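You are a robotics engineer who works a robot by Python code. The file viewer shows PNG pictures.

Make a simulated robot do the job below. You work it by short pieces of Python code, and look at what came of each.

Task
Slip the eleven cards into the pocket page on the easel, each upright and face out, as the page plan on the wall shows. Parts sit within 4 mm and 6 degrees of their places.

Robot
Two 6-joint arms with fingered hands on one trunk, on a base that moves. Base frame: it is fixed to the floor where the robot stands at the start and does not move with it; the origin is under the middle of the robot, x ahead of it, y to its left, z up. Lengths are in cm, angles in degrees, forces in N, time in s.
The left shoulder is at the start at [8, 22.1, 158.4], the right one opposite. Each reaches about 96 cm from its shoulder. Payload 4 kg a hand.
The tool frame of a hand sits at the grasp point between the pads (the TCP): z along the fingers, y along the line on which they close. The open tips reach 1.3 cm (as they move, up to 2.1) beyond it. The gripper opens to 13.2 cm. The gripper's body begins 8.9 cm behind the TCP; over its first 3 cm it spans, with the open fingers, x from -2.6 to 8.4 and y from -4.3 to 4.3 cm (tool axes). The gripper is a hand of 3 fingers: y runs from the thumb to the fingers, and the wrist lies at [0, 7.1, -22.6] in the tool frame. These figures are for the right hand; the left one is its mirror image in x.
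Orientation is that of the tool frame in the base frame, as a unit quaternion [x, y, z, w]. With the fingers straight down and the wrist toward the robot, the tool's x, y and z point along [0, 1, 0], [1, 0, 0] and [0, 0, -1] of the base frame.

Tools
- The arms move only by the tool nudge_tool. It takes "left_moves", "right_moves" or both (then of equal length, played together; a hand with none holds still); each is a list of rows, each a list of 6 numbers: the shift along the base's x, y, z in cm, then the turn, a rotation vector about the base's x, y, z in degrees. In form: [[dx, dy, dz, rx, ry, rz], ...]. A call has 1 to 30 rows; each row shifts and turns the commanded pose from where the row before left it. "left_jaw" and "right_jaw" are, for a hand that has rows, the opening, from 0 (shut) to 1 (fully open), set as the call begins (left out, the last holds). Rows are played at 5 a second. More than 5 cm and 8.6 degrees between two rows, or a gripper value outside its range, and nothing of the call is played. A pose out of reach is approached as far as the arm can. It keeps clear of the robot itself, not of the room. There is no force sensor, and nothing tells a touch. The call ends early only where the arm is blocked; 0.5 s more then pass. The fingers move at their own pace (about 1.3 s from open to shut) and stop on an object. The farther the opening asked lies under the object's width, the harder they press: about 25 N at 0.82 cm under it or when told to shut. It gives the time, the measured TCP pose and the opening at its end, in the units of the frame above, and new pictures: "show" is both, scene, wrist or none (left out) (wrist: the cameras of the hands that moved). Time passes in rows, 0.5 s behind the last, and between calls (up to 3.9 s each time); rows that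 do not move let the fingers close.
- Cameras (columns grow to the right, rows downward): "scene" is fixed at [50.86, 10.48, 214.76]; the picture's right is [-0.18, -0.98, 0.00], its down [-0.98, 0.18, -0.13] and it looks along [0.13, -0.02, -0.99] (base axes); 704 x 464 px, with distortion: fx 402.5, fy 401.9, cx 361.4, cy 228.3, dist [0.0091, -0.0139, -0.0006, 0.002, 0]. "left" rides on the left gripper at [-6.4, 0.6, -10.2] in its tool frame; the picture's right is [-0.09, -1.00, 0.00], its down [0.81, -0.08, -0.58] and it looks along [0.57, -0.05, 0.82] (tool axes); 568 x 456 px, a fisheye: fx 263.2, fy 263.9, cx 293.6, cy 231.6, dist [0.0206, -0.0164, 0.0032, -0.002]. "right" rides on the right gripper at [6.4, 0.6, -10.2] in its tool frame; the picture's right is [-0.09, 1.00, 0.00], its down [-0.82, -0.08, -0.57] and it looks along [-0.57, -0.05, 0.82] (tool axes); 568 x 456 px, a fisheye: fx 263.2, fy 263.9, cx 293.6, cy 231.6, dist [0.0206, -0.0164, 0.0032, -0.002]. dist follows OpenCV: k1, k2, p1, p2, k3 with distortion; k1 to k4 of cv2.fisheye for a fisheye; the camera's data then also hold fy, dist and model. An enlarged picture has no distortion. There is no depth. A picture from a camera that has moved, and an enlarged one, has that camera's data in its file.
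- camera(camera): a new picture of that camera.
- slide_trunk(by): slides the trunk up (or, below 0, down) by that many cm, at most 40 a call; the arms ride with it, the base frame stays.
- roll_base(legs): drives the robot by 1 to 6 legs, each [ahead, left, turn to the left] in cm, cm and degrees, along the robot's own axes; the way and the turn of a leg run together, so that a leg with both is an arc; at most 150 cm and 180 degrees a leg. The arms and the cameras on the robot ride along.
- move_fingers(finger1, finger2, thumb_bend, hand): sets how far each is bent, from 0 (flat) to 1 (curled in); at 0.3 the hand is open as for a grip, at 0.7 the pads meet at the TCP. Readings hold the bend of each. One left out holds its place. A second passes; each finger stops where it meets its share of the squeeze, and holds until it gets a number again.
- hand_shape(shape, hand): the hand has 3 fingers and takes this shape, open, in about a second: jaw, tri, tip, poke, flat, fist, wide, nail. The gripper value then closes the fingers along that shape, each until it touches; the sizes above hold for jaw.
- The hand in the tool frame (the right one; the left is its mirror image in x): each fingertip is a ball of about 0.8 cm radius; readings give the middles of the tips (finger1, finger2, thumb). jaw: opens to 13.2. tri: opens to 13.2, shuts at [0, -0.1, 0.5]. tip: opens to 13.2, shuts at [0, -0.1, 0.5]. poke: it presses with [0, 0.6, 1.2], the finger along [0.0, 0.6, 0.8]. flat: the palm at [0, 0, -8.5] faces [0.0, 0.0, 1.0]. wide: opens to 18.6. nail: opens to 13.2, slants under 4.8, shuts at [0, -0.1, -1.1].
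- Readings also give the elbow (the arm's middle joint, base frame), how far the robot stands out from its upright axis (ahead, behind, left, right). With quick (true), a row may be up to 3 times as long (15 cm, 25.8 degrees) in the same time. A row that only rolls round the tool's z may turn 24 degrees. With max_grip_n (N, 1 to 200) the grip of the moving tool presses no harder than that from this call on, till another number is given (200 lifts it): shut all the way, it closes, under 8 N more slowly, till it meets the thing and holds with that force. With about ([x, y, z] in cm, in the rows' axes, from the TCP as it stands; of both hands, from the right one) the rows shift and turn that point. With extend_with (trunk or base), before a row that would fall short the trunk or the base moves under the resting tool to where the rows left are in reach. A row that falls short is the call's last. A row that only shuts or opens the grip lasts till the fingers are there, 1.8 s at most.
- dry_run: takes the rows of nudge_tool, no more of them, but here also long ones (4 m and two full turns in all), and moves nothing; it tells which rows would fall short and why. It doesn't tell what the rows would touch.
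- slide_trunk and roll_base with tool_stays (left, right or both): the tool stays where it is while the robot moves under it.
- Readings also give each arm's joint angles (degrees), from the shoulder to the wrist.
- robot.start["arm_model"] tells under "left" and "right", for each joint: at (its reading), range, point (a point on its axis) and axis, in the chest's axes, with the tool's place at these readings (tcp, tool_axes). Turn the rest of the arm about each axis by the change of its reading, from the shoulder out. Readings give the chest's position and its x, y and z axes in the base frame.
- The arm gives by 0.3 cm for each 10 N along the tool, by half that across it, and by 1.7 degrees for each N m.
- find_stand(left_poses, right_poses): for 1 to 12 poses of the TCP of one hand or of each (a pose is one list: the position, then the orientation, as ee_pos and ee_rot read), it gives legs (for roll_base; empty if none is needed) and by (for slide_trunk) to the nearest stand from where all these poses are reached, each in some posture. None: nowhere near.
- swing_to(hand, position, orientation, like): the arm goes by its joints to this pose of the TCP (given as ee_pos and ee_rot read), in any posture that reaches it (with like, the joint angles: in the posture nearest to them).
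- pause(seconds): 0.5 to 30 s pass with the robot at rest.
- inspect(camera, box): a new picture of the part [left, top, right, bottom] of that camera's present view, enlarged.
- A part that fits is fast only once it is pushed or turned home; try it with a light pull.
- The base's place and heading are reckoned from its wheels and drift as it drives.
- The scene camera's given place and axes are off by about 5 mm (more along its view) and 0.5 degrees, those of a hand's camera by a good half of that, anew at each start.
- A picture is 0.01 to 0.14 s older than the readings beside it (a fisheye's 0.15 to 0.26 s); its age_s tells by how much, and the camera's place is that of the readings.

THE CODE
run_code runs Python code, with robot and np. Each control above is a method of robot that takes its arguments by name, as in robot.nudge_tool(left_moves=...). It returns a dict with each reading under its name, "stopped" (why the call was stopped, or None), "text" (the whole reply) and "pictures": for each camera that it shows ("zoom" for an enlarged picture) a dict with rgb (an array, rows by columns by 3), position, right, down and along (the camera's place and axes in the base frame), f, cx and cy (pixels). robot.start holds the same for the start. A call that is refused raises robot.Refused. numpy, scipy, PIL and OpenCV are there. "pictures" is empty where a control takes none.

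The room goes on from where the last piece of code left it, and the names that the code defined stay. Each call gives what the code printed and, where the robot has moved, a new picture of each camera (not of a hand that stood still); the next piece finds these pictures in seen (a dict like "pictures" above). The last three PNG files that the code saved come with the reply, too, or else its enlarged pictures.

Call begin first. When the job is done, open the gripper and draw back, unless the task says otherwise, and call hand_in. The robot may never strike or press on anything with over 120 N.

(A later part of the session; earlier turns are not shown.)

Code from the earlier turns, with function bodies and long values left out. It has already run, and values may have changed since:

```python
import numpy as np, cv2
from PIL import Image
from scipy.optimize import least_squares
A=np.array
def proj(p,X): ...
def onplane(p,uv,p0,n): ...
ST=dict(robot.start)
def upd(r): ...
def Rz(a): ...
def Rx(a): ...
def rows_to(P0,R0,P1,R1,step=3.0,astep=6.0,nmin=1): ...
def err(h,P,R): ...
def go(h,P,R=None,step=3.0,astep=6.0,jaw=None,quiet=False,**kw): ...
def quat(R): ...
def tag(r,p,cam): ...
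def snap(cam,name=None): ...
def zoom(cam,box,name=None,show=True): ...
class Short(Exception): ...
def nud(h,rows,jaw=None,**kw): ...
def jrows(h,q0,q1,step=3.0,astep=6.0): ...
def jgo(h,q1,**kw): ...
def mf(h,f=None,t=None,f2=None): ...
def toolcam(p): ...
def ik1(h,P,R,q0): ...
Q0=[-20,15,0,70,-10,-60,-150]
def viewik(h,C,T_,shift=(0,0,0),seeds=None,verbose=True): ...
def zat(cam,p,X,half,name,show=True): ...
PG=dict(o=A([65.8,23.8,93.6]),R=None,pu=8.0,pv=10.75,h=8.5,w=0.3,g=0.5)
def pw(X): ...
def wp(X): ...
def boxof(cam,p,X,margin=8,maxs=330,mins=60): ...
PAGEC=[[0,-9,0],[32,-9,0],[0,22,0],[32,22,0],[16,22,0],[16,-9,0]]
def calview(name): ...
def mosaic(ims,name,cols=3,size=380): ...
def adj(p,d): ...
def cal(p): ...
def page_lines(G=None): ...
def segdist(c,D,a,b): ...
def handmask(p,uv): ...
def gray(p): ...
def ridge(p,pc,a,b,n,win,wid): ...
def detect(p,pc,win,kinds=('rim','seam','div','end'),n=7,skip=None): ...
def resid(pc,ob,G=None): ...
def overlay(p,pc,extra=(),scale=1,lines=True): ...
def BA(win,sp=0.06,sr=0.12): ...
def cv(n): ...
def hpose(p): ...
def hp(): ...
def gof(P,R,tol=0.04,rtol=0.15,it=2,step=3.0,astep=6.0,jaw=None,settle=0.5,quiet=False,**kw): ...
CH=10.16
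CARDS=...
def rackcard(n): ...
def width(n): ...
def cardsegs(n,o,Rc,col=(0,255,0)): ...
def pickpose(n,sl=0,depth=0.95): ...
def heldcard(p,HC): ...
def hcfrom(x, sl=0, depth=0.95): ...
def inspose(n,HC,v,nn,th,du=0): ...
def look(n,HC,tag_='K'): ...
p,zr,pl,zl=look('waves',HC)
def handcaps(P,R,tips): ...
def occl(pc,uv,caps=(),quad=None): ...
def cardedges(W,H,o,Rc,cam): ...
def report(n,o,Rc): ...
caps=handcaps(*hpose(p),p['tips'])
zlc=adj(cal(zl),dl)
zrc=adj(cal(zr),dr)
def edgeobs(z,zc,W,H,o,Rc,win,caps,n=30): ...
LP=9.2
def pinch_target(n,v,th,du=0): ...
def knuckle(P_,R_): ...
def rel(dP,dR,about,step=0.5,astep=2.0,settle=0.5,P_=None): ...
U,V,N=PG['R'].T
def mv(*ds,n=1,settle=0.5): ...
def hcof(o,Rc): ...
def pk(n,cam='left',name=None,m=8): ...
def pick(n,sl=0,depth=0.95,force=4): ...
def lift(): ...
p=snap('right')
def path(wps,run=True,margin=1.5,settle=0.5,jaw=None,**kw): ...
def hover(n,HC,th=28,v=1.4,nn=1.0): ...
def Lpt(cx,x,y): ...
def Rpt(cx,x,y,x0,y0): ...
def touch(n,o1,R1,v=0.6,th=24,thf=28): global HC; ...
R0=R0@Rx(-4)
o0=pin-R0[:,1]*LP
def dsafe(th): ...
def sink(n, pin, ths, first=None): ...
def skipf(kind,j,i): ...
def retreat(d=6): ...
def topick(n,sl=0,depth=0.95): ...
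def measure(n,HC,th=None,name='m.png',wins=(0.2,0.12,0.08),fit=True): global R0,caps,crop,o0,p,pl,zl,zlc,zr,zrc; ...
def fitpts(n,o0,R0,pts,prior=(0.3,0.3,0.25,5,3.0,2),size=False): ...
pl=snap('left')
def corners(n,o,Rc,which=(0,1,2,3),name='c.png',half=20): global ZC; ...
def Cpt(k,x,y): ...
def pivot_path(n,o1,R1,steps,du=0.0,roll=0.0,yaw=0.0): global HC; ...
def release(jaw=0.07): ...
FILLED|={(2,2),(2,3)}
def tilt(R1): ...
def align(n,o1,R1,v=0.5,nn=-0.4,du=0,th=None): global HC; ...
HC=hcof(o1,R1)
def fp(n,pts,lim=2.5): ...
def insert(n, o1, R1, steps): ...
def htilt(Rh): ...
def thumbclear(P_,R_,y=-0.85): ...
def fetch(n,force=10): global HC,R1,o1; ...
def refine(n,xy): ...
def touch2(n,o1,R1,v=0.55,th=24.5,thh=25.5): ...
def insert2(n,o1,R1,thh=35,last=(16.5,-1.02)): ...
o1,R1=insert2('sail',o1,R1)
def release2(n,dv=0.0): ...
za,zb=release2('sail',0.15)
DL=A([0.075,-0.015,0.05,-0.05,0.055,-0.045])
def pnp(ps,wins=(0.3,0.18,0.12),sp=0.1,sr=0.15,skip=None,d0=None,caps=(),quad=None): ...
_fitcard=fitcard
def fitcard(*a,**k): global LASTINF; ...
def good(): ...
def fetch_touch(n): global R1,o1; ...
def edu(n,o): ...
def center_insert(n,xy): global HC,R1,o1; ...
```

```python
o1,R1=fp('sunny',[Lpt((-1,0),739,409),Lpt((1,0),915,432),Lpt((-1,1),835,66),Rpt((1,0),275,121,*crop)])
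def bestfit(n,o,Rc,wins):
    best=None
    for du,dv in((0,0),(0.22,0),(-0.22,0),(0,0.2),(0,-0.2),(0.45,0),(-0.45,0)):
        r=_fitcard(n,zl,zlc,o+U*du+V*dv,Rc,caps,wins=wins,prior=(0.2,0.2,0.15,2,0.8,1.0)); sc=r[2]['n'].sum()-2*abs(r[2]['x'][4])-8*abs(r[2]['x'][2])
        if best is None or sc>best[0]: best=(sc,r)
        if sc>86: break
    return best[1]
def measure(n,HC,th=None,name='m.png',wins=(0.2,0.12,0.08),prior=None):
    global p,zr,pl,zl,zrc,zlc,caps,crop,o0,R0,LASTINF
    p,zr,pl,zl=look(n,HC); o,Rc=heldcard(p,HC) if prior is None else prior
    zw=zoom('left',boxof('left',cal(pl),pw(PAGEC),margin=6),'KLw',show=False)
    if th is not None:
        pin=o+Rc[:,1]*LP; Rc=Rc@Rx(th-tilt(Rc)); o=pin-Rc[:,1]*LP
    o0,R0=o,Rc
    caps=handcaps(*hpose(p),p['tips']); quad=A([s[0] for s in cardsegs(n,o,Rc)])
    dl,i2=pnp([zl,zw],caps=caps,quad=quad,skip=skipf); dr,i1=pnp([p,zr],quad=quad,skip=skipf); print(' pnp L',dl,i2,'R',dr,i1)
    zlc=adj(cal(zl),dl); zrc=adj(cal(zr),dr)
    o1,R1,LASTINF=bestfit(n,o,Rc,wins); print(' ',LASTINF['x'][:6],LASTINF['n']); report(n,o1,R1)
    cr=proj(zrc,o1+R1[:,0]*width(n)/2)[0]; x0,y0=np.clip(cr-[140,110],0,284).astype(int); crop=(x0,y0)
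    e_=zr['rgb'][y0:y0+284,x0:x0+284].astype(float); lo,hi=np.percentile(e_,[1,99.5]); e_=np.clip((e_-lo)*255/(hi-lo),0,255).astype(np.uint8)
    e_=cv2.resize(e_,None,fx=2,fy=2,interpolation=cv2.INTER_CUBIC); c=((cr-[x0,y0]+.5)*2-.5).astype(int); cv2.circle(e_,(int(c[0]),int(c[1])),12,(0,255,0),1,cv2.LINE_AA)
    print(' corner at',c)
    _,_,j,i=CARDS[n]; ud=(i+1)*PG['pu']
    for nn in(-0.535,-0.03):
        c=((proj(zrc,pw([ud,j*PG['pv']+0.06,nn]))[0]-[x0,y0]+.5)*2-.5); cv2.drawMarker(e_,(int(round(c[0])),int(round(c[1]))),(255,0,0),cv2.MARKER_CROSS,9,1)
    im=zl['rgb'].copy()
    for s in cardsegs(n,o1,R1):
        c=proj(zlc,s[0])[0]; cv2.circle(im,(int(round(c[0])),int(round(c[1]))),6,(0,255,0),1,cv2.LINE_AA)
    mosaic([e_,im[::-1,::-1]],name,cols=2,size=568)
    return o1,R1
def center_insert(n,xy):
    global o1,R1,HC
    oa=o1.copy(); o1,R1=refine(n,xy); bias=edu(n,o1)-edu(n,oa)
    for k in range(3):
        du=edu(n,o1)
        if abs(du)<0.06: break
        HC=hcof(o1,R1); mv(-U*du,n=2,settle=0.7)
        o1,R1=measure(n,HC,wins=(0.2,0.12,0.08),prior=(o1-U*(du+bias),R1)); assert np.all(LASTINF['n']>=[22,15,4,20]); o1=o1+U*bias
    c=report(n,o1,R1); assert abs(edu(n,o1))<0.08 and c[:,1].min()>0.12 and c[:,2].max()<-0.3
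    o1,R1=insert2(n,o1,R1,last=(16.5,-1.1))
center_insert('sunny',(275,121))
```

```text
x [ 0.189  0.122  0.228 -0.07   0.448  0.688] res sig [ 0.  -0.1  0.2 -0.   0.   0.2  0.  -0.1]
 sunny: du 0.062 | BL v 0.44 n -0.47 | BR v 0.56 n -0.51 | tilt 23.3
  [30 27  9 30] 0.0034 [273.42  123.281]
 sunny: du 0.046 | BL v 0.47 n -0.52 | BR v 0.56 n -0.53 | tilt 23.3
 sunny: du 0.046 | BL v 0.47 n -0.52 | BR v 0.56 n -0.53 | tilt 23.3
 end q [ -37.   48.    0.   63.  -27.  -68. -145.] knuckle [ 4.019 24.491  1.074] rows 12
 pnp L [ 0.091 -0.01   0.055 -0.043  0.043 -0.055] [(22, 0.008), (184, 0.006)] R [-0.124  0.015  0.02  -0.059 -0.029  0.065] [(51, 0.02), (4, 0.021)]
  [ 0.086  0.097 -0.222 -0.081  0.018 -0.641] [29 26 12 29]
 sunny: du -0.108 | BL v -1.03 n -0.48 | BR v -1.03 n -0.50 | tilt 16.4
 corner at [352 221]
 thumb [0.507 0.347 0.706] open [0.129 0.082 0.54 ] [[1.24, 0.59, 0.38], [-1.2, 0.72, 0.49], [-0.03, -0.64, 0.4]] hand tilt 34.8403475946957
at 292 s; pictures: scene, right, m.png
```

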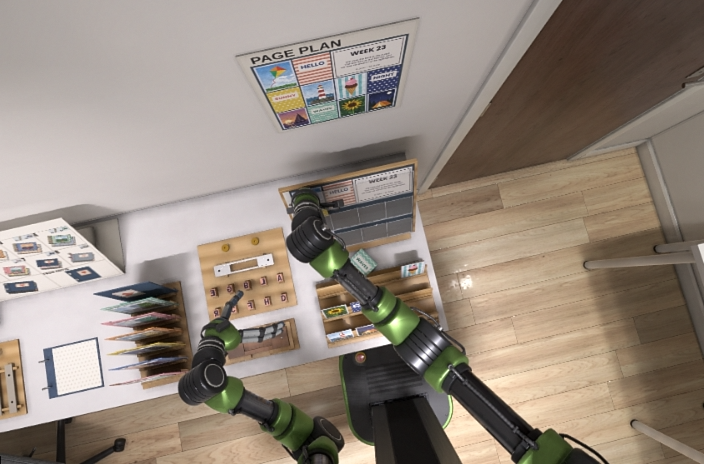

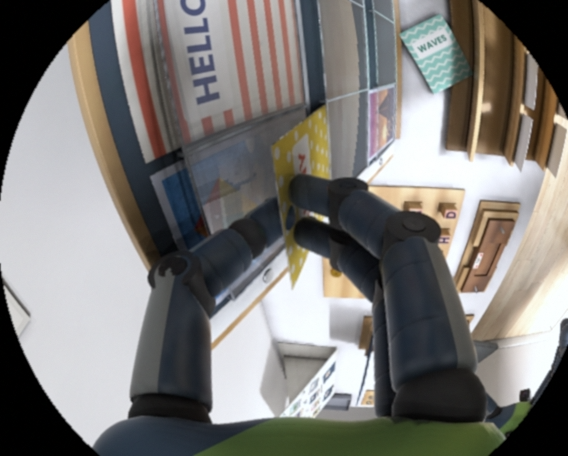

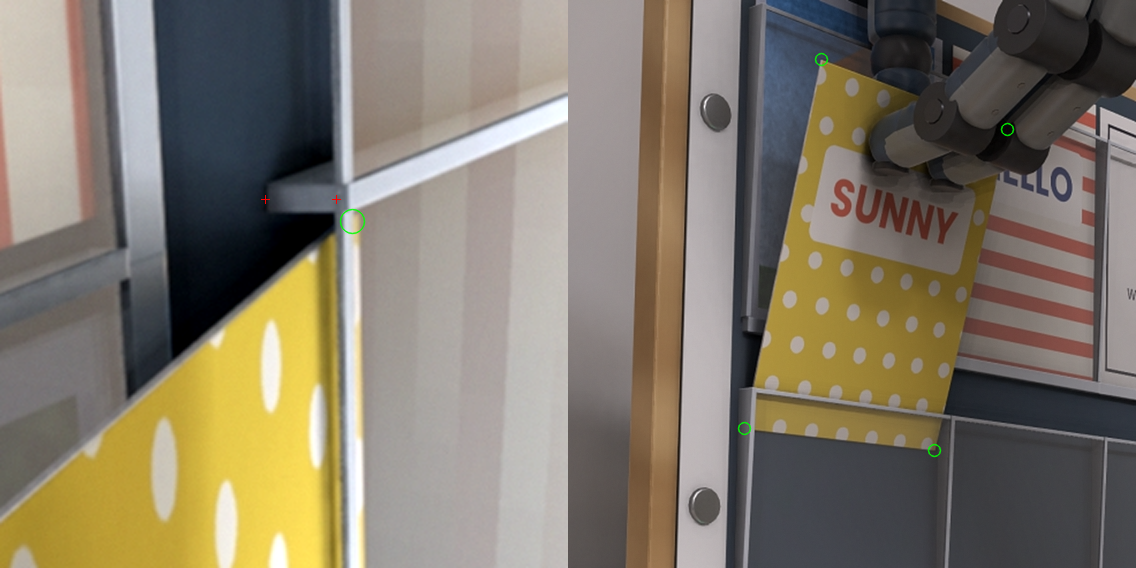

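```python
def homecheck(n,z):
    _,_,j,i=CARDS[n]; zc=adj(cal(z),DL); o=pw([(i+.5)*PG['pu'],j*PG['pv']-8.72,-0.49])[0]
    ob=edgeobs(z,zc,width(n),CH,o,PG['R'],0.25,handcaps(*hp(),ST['right_fingertips'])); ob=ob[ob[:,0]==2]
    X=wp(onplane(zc,ob[:,2:4],pw([0,0,-0.46])[0],N)) if len(ob) else np.zeros((1,3)); v=X[:,1]-j*PG['pv']; m=np.median(v); k=int((np.abs(v-m)<0.05).sum())
    print(' home check',n,'top edge v %.2f'%m,'support',k); return k>=15 and abs(m-1.44)<0.15
def finish(n):
    d=-wp(o1)[0,1]+CARDS[n][2]*PG['pv']
    za,zb=release2(n,float(np.clip(1.08-d,0,0.2))); ok=homecheck(n,zb); Image.fromarray(zb['rgb'][::-1,::-1]).resize((380,380),Image.LANCZOS).save('done.png')
    if ok: FILLED.add((CARDS[n][2],CARDS[n][3]))
    return ok
if finish('sunny'): fetch_touch('ice')
```

```text
[[1.15, 0.82, 0.53], [-1.18, 0.83, 0.6], [-0.04, -0.88, 0.37]]
[[1.13, 1.03, 0.52], [-1.23, 1.22, 0.6], [-0.01, -1.17, 0.45]] 0.56
 home check sunny top edge v 1.43 support 30
at [53.027 -5.778 90.769] err [ 0.05  -0.026  0.155] [ 0.122 -0.243  0.075] q [-15.8, 11.6, 0.0, 91.4, -4.6, -83.2, -166.8] w 1.98
[[1.28, 0.56, 0.66], [-1.2, 0.66, 0.6], [0.05, -0.69, 0.26]] [0.71, 0.71, 0.71]
 margin 3.6 q [-22.7, 39.9, 0.0, 86.2, -13.1, -87.1, -163.6] err [ 0.107 -0.044 -0.028]
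[[1.24, 0.53, 0.53], [-1.19, 0.76, 0.4], [0.05, -0.69, 0.26]]
 pnp L [ 0.08  -0.012  0.071 -0.055  0.037 -0.04 ] [(36, 0.013), (156, 0.006)] R [-0.003 -0.092 -0.015 -0.017 -0.081  0.128] [(62, 0.041), (40, 0.006)]
  [ 0.206 -0.044  0.03   0.931  3.67  -0.504] [30 15  8 30]
 ice: du -0.074 | BL v 1.35 n 1.02 | BR v 1.52 n 0.54 | tilt 30.9
 corner at [282 221]
still hovering
at 321 s; pictures: scene, right, done.png, m.png, c.png
```

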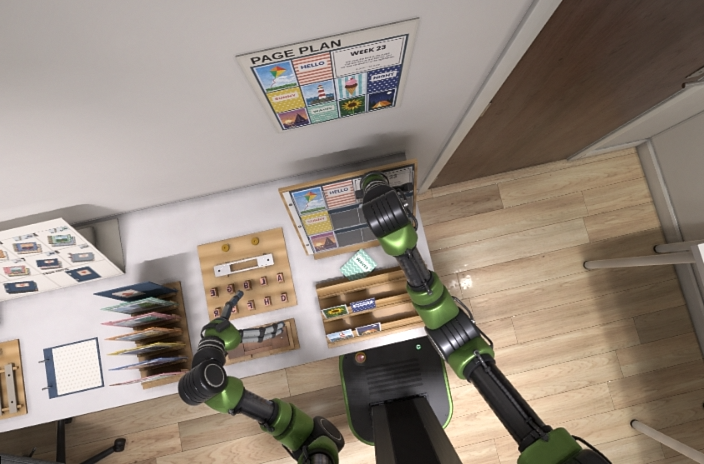

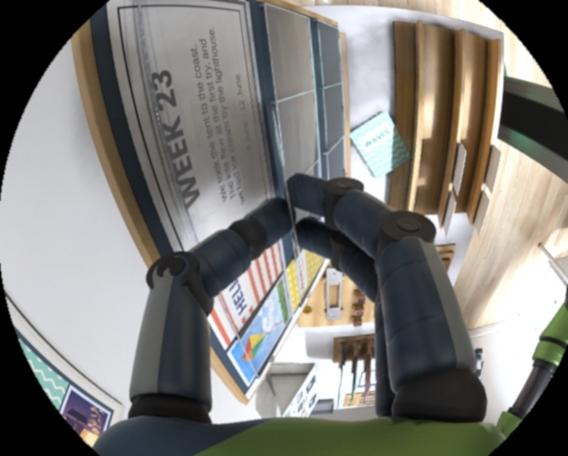

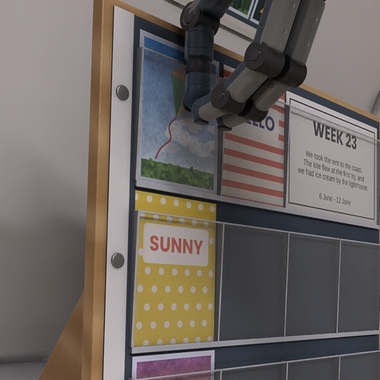

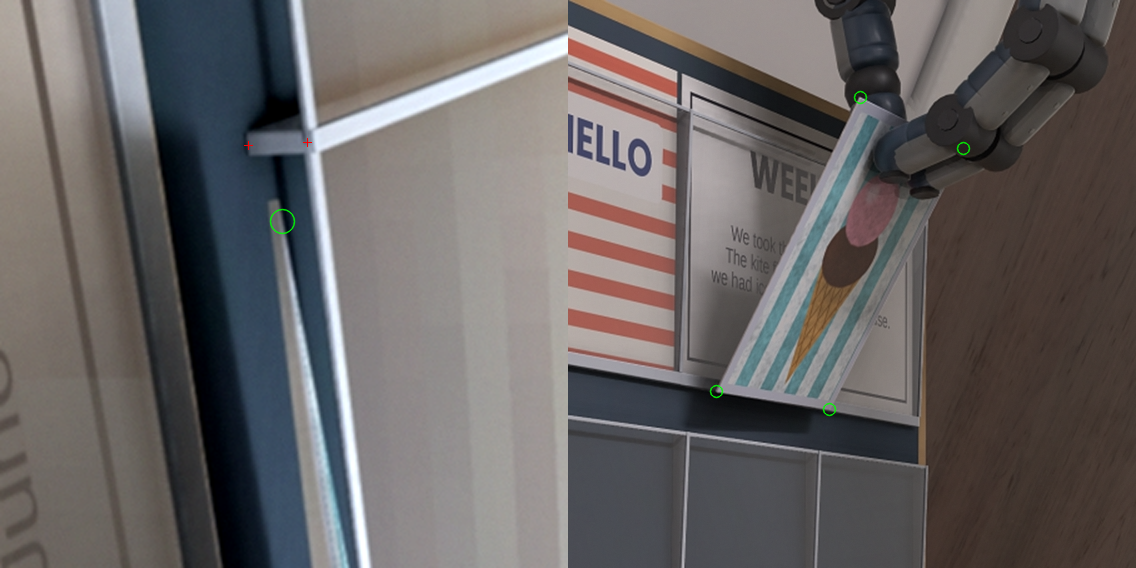

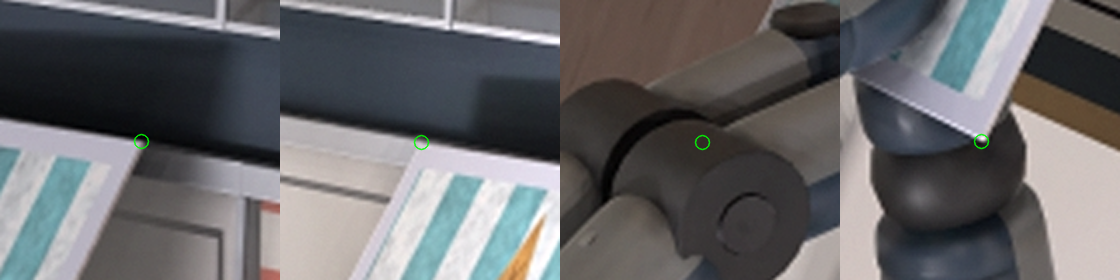

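```python
o1,R1=fp('ice',[Cpt(0,143,141),Cpt(1,420,141),Cpt(3,981,141),Rpt((1,0),274,200,*crop)])
o1,R1=touch2('ice',o1,R1,v=0.6,th=25.5,thh=24)
```

```text
x [ 0.132 -0.069 -0.034  0.992  3.134 -0.594] res sig [-0.3  0.5 -0.3 -0.1  0.2 -0.5 -0.1  0.1]
 ice: du 0.058 | BL v 1.38 n 0.91 | BR v 1.52 n 0.49 | tilt 30.9
 move [ 1.608  0.247 -1.238] [-0.545  1.734 -3.252] knuckle [20.159 25.55   1.478]
 pnp L [ 0.083 -0.022  0.081 -0.049  0.043 -0.049] [(42, 0.013), (156, 0.007)] R [-0.053 -0.079 -0.063 -0.011  0.001  0.028] [(51, 0.052), (22, 0.004)]
  [-0.03   0.1   -0.044 -0.422  0.695  0.111] [30 23  9 30]
 ice: du 0.013 | BL v 0.58 n -0.48 | BR v 0.65 n -0.53 | tilt 25.1
 corner at [281 220]
 thumb [1.682 1.236 0.878] [[1.24, 0.53, 0.53], [-1.19, 0.76, 0.4], [0.05, -0.69, 0.26]]
at 323 s; pictures: scene, right, m.png, c.png
```

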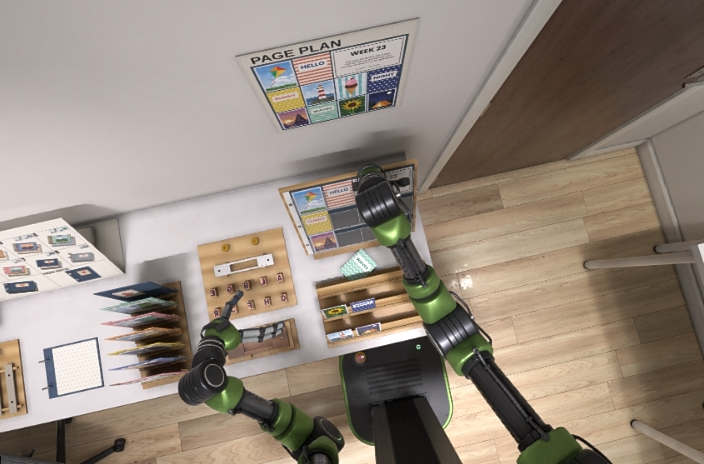

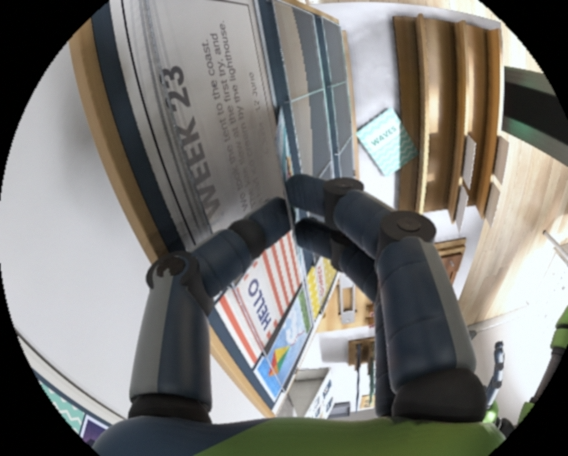

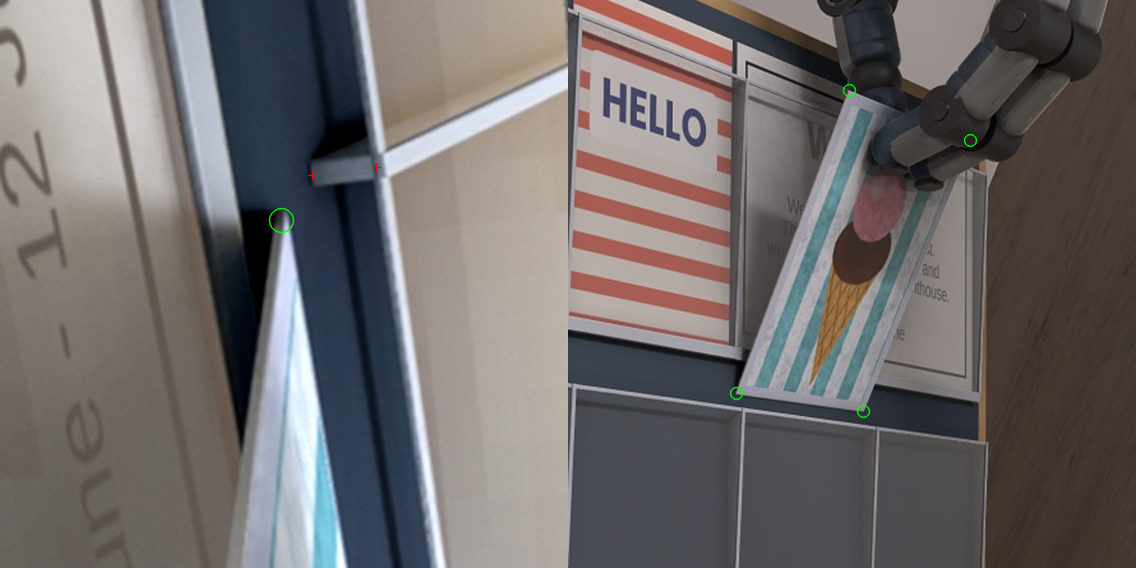

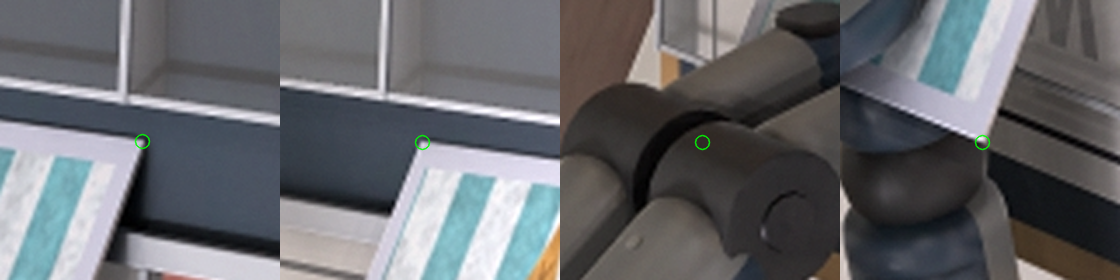

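```python
center_insert('ice',(283,212))
```

```text
[30 23  9 30] 0.0032 [279.708 215.021]
 ice: du 0.050 | BL v 0.59 n -0.50 | BR v 0.65 n -0.53 | tilt 24.9
 ice: du 0.050 | BL v 0.59 n -0.50 | BR v 0.65 n -0.53 | tilt 24.9
 end q [ -24.   36.    0.   85.  -20.  -74. -158.] knuckle [20.11  24.513  1.286] rows 13
 pnp L [ 0.078 -0.024  0.082 -0.051  0.044 -0.042] [(33, 0.014), (143, 0.007)] R [-0.08  -0.013  0.007 -0.042 -0.045  0.019] [(77, 0.015), (3, 0.012)]
  [ 0.263 -0.073 -0.052  0.396  0.473  0.932] [29 16 11 27]
 ice: du 0.008 | BL v -1.26 n -0.46 | BR v -1.06 n -0.50 | tilt 16.9
 corner at [407 222]
 thumb [0.684 0.523 0.886] open [0.306 0.259 0.72 ] [[1.24, 0.53, 0.53], [-1.19, 0.76, 0.4], [-0.06, -0.77, 0.42]] hand tilt 34.78187888441084
at 327 s; pictures: scene, right, m.png
```

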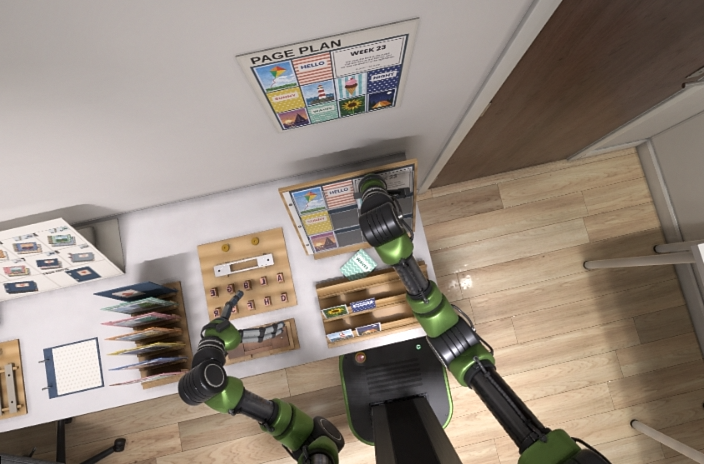

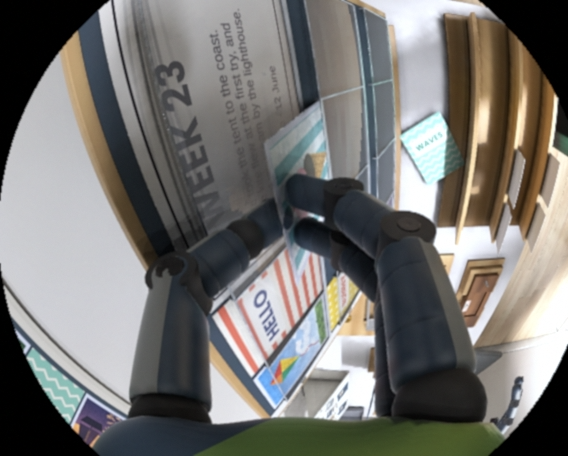

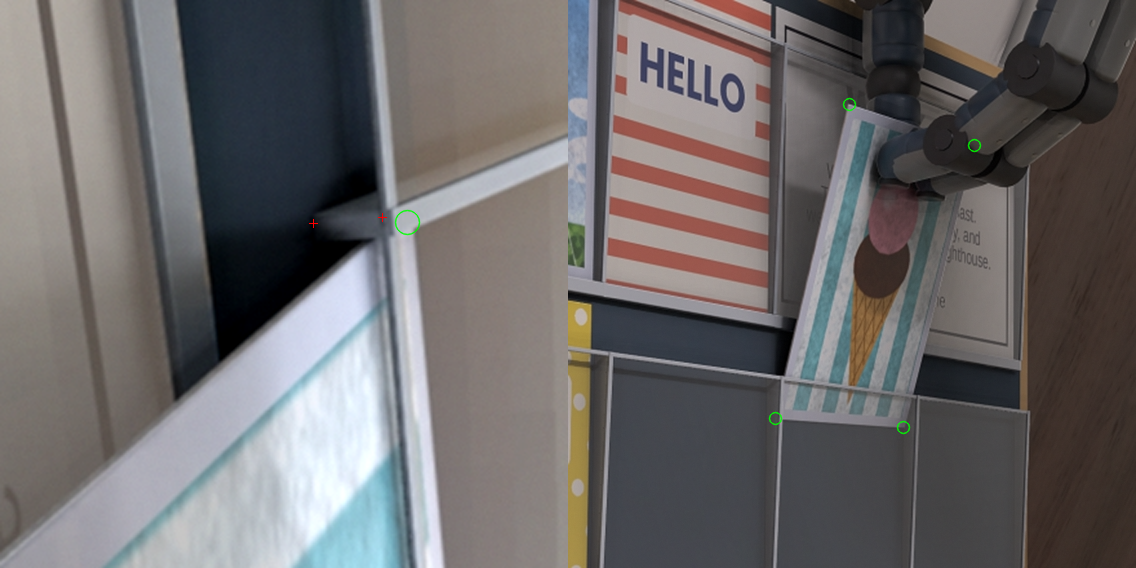

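```python
mv(-N*0.16+V*0.04,n=2)
print(finish('ice'))
for n in('night','tent','light','sunfl'):
    HCk=hcfrom(A([0,0.1,0.1,4.2,0,0.])); out=[]
    for v,th,thh,dn in((1.4,30,26,1.5),(0.6,24.5,25.5,0),(-1.1,16.5,35,0),(-1.1,16.5,35,6)):
        R=PG['R']@Rx(thh+4.2)@HCk[1].T; pin=pinch_target(n,v,th)+N*dn; P=pin-R@(HCk[0]+HCk[1][:,1]*LP)
        q,ok=ik1('right',P,R,Q0); out.append((bool(ok),round(q[3]),round(q[5]),round(q[6],1)))
    print(n,out,np.round(ik1('right',*pickpose(n),Q0)[0]))
```

```text
[[1.19, 0.67, 0.59], [-1.16, 0.91, 0.49], [0.04, -0.97, 0.38]]
[[1.26, 0.99, 0.6], [-1.2, 1.1, 0.6], [0.01, -1.26, 0.35]] 0.56
 home check ice top edge v 1.43 support 30
True
night [(True, 91, -88, np.float64(-170.2)), (True, 85, -84, np.float64(-170.1)), (True, 91, -75, np.float64(-169.1)), (True, 104, -83, np.float64(-169.6))] [ -40.   14.    0.   89.  -12.  -86. -144.]
tent [(True, 95, -79, np.float64(-168.0)), (True, 89, -76, np.float64(-167.9)), (True, 93, -65, np.float64(-166.0)), (True, 107, -73, np.float64(-166.1))] [ -46.    5.    0.  100.  -14.  -90. -138.]
light [(True, 76, -84, np.float64(-156.6)), (True, 69, -80, np.float64(-156.1)), (True, 76, -72, np.float64(-153.9)), (True, 90, -81, np.float64(-155.4))] [ -54.   15.    0.   87.  -15.  -89. -130.]
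sunfl [(True, 89, -79, np.float64(-160.1)), (True, 83, -75, np.float64(-159.9)), (True, 87, -65, np.float64(-157.0)), (True, 101, -73, np.float64(-157.4))] [ -47.   23.    0.   75.  -14.  -84. -135.]
at 334 s; pictures: scene, right, done.png
```

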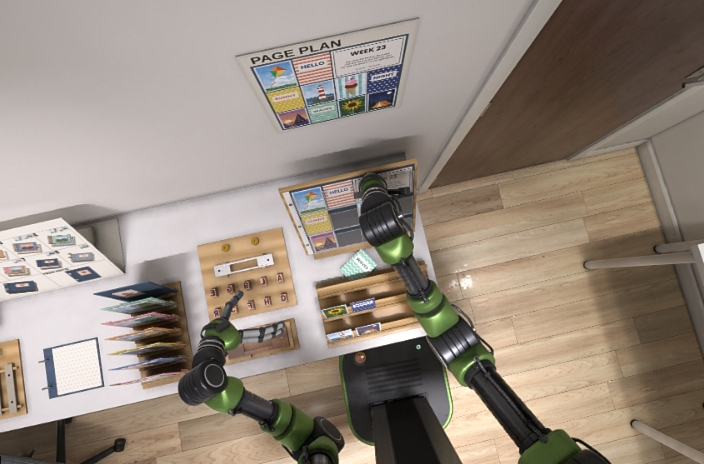

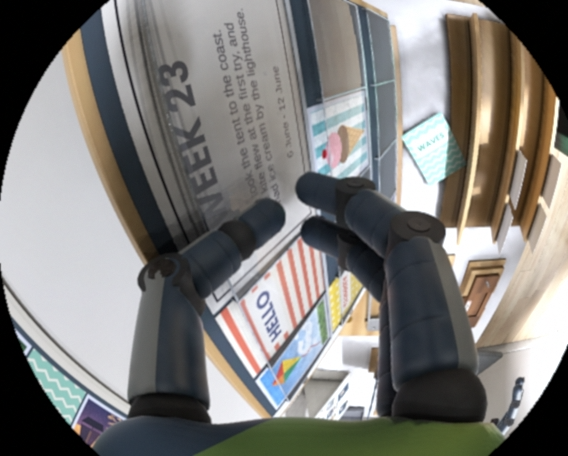

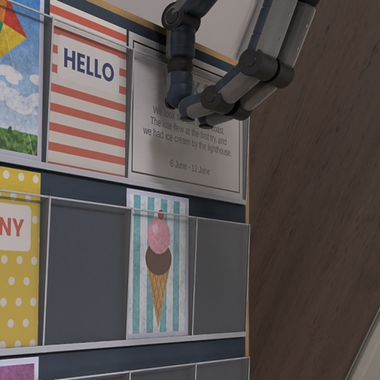

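```python
fetch_touch('night')
```

```text
at [44.712 11.499 90.606] err [-0.045 -0.146 -0.007] [-0.318  0.23   0.21 ] q [-39.8, 13.2, 0.0, 89.1, -12.2, -86.5, -143.7] w 2.12
[[1.26, 0.55, 0.55], [-1.2, 0.55, 0.48], [0.03, -0.78, 0.33]] [0.71, 0.71, 0.72]
 margin 1.6 q [-14.9, 37.0, 0.0, 92.1, -8.2, -88.4, -170.4] err [0.241 0.099 0.275]
[[1.26, 0.55, 0.55], [-1.2, 0.55, 0.48], [0.03, -0.78, 0.33]]
 pnp L [ 0.084 -0.016  0.064 -0.053  0.042 -0.027] [(14, 0.016), (123, 0.007)] R [ 0.011 -0.097 -0.081  0.082  0.082 -0.002] [(31, 0.029), (33, 0.017)]
  [ 0.14  -0.092 -0.02   0.894  0.146 -0.281] [25 22  7 27]
 night: du -0.208 | BL v 1.81 n 0.65 | BR v 1.79 n 0.62 | tilt 31.4
 corner at [281 220]
 move [ 1.628 -0.061 -1.562] [-0.264  0.766 -0.172] knuckle [28.154 25.643  1.488]
 pnp L [ 0.083 -0.017  0.068 -0.05   0.045 -0.033] [(9, 0.009), (113, 0.006)] R [-0.013 -0.067 -0.053  0.071  0.082 -0.06 ] [(26, 0.034), (14, 0.006)]
  [-0.348 -0.148  0.021 -0.314  0.07   0.251] [30 20  4 27]
 night: du -0.219 | BL v 0.05 n -0.52 | BR v 0.05 n -0.54 | tilt 24.2
 corner at [280 221]
 thumb [1.587 1.206 0.922] [[1.26, 0.55, 0.55], [-1.2, 0.55, 0.48], [-0.02, -0.78, 0.43]]
TOUCHED
at 358 s; pictures: scene, right, m.png, c.png
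```

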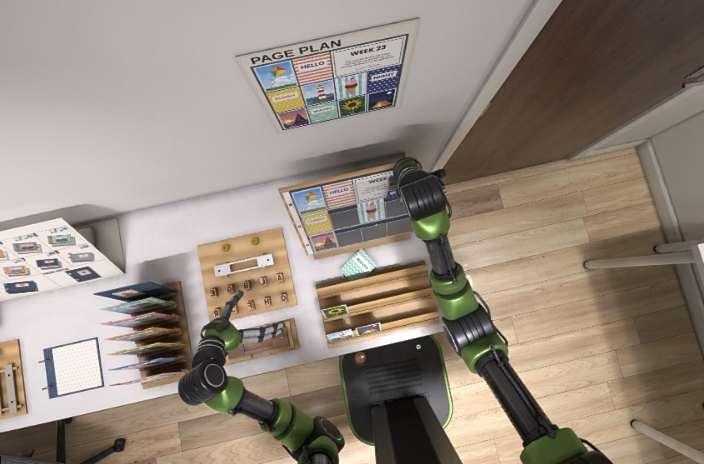

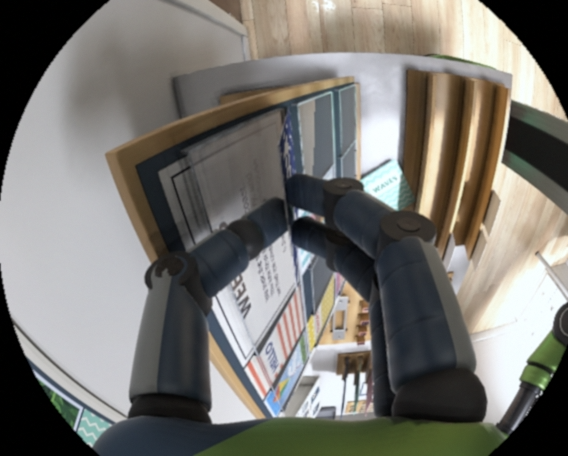

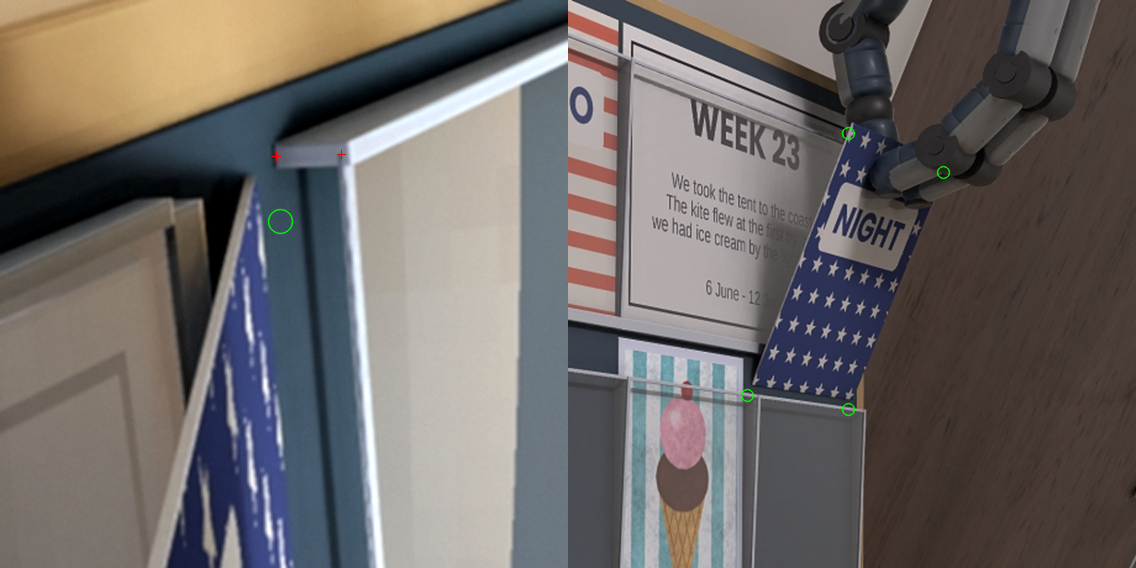

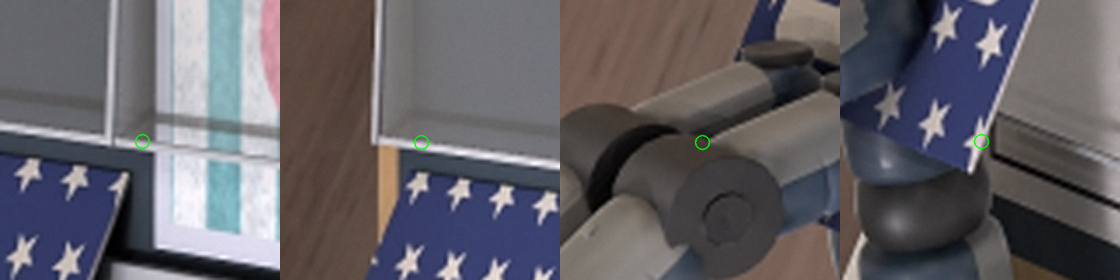

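```python
o1,R1=fp('night',[Cpt(0,128,171),Cpt(1,410,169),Cpt(3,971,173),Rpt((1,0),248,176,*crop)])
def shift_measure(n):
    global o1,R1,HC,LASTINF
    du=edu(n,o1); HC=hcof(o1,R1); mv(-U*du,n=2,settle=0.7); pr=(o1-U*du,R1)
    o1,R1=measure(n,HC,wins=(0.15,0.1,0.08),prior=pr); corners(n,*pr); print(ST['right_joint angles'])
shift_measure('night')
```

```text
x [ 0.044  0.066 -0.159 -0.756 -0.007  0.055] res sig [-0.2  0.6 -0.3 -0.1  0.1 -0.7 -0.1  0.1]
 night: du 0.143 | BL v 0.50 n -0.53 | BR v 0.48 n -0.55 | tilt 23.7
 pnp L [ 0.088 -0.021  0.063 -0.053  0.043 -0.037] [(16, 0.01), (121, 0.006)] R [-0.16   0.007  0.008  0.012 -0.055 -0.062] [(30, 0.047), (37, 0.008)]
  [-0.193  0.046  0.088  0.903 -0.034  0.29 ] [25 19 10 27]
 night: du 0.073 | BL v 0.55 n -0.57 | BR v 0.56 n -0.58 | tilt 24.6
 corner at [282 221]
[-14.5, 38.1, 0.0, 87.1, -7.9, -85.2, -170.2]
at 360 s; pictures: scene, m.png, c.png
```

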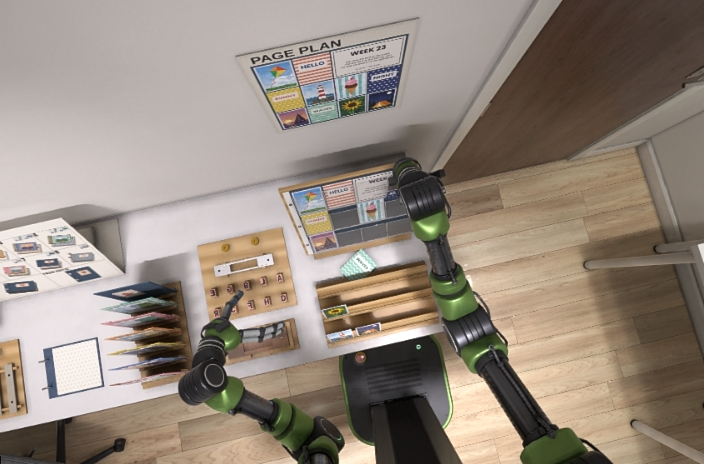

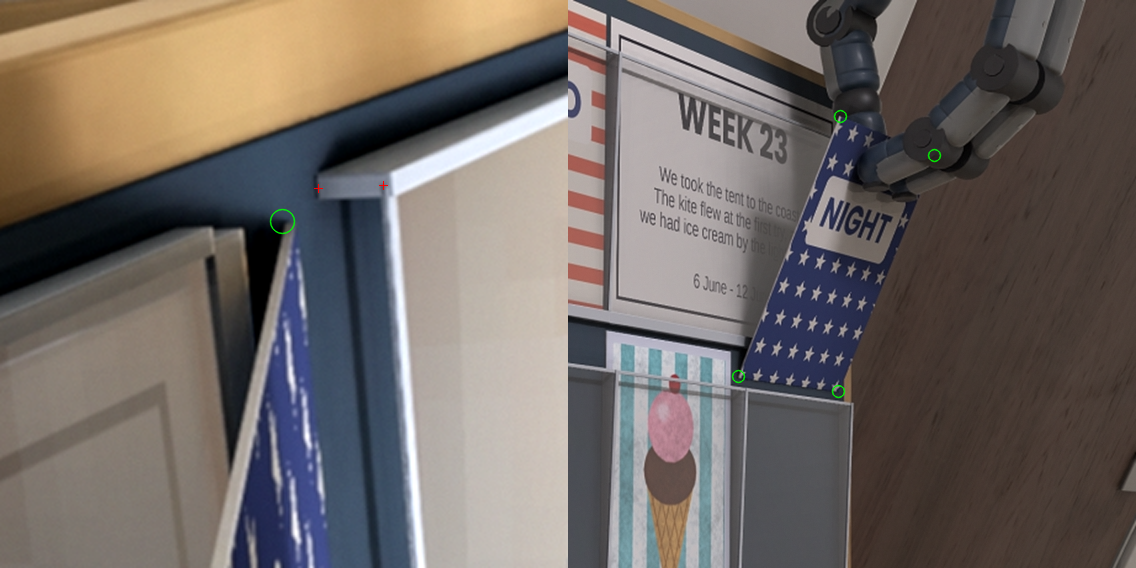

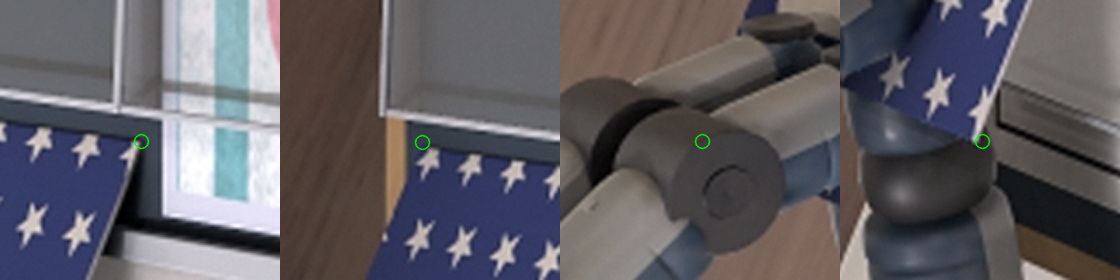

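```python
o1,R1=fp('night',[Cpt(0,139,141),Cpt(1,420,141),Cpt(3,976,142),Rpt((1,0),290,222,*crop)])
o1,R1=insert2('night',o1,R1,last=(16.3,-1.08))
```

```text
x [ 0.085  0.003  0.024  0.192 -0.049 -0.181] res sig [-0.2  0.4  0.1  0.1  0.1 -0.4  0.1 -0. ]
 night: du 0.056 | BL v 0.52 n -0.53 | BR v 0.47 n -0.56 | tilt 23.9
 end q [ -15.   32.    0.   92.  -10.  -75. -169.] knuckle [28.186 24.414  1.562] rows 12
 pnp L [ 0.086 -0.023  0.069 -0.055  0.04  -0.035] [(12, 0.022), (113, 0.005)] R [-0.046 -0.083 -0.047  0.073 -0.046 -0.   ] [(42, 0.02), (2, 0.048)]
  [-0.122  0.071  0.208  0.257 -0.147  0.636] [14 18  9 27]
 night: du -0.151 | BL v -1.08 n -0.50 | BR v -1.07 n -0.52 | tilt 16.6
 corner at [409 221]
 thumb [0.627 0.466 0.824] open [0.248 0.201 0.658] [[1.26, 0.55, 0.55], [-1.2, 0.55, 0.48], [-0.11, -0.84, 0.4]] hand tilt 34.82309064649678
at 363 s; pictures: scene, right, m.png
```

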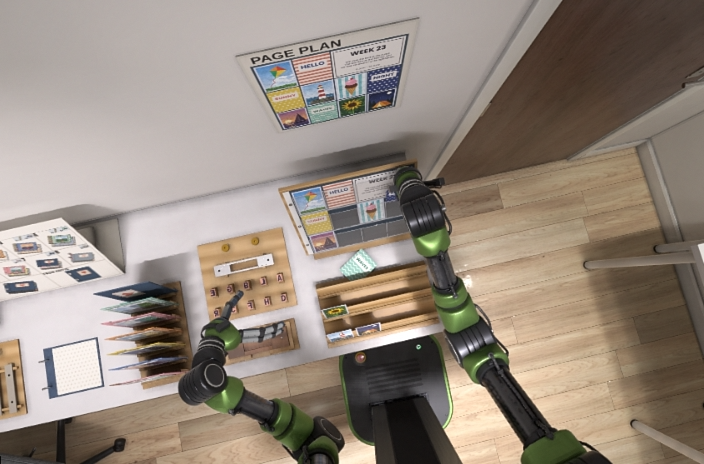

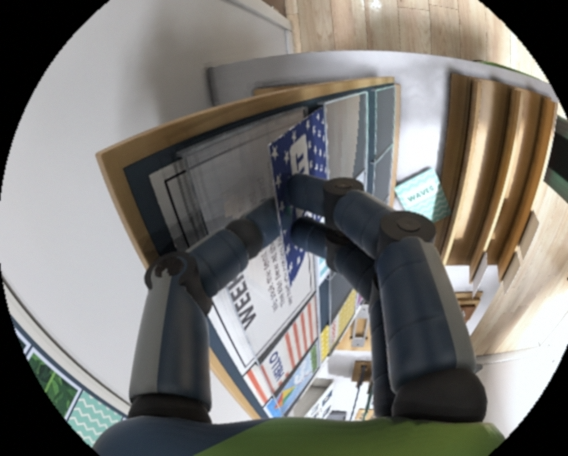

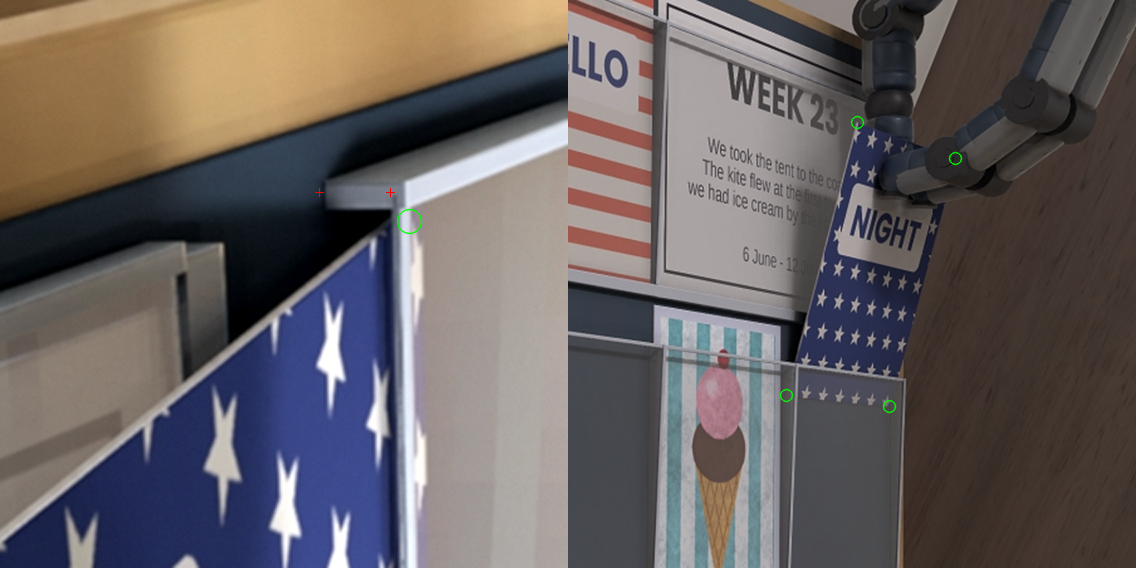

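```python
mv(-N*0.08,n=1)
if finish('night'): fetch_touch('light')
```

```text
[[1.19, 0.6, 0.64], [-1.21, 0.67, 0.56], [0.0, -0.98, 0.38]]
[[1.24, 1.09, 0.6], [-1.22, 1.06, 0.55], [0.02, -1.27, 0.46]] 0.46
 home check night top edge v -10.82 support 1
at 370 s; pictures: scene, right, done.png
```

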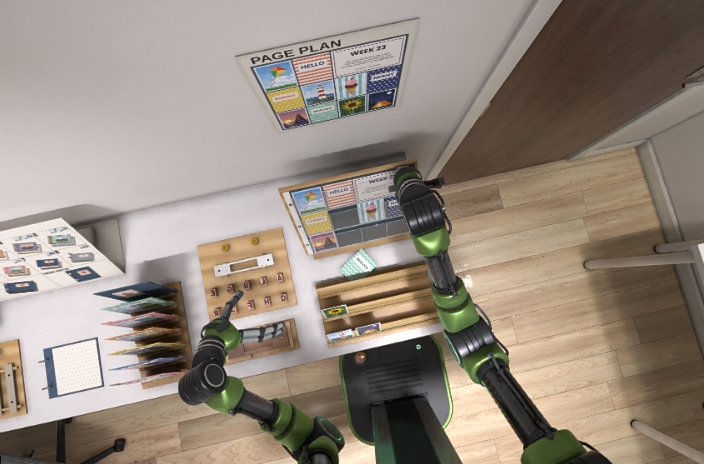

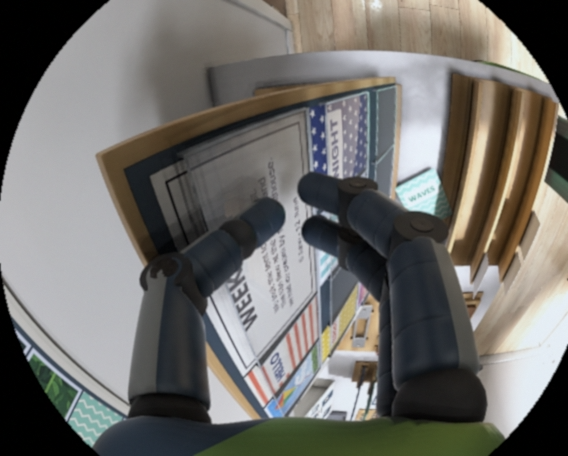

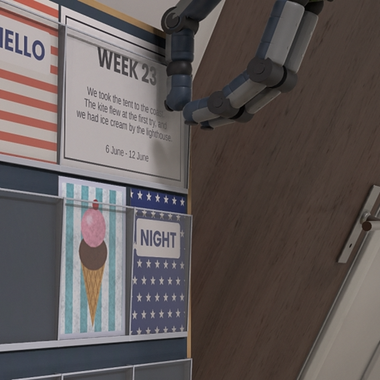

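```python
FILLED.add((1,3)); fetch_touch('light')
```

```text
at [36.83  20.212 90.624] err [-0.065 -0.068  0.011] [-0.056 -0.143  0.252] q [-54.2, 14.5, 0.0, 87.3, -15.8, -89.0, -129.9] w 1.8
[[1.21, 0.66, 0.51], [-1.22, 0.73, 0.46], [0.02, -0.56, 0.43]] [0.71, 0.71, 0.7]
 margin 12.6 q [-29.9, 44.4, 0.0, 77.5, -17.7, -84.2, -156.7] err [ 0.158 -0.142 -0.167]
[[1.21, 0.66, 0.51], [-1.22, 0.73, 0.46], [0.02, -0.56, 0.43]]
 pnp L [ 0.073 -0.014  0.071 -0.051  0.041 -0.04 ] [(8, 0.007), (99, 0.006)] R [-0.03   0.071  0.025 -0.113 -0.048  0.061] [(47, 0.024), (21, 0.01)]
  [-0.121  0.196  0.012 -0.346  0.034  0.021] [27 25 10 30]
 light: du -0.006 | BL v 1.47 n 0.93 | BR v 1.46 n 0.90 | tilt 29.9
 corner at [281 221]
 move [ 1.773  0.142 -1.404] [-0.218  0.498 -0.17 ] knuckle [12.137 25.409  1.318]
 pnp L [ 0.077 -0.021  0.076 -0.047  0.048 -0.046] [(8, 0.009), (98, 0.006)] R [-0.142  0.065  0.024 -0.066 -0.122  0.031] [(36, 0.017), (14, 0.016)]
  [ 0.101 -0.122 -0.171 -0.561  0.125 -0.243] [30 21 10 30]
 light: du 0.063 | BL v 0.41 n -0.49 | BR v 0.44 n -0.52 | tilt 23.9
 corner at [280 222]
 thumb [1.573 1.148 0.892] [[1.21, 0.66, 0.51], [-1.22, 0.73, 0.46], [0.02, -0.56, 0.43]]
TOUCHED
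at 394 s; pictures: scene, right, m.png, c.png
```

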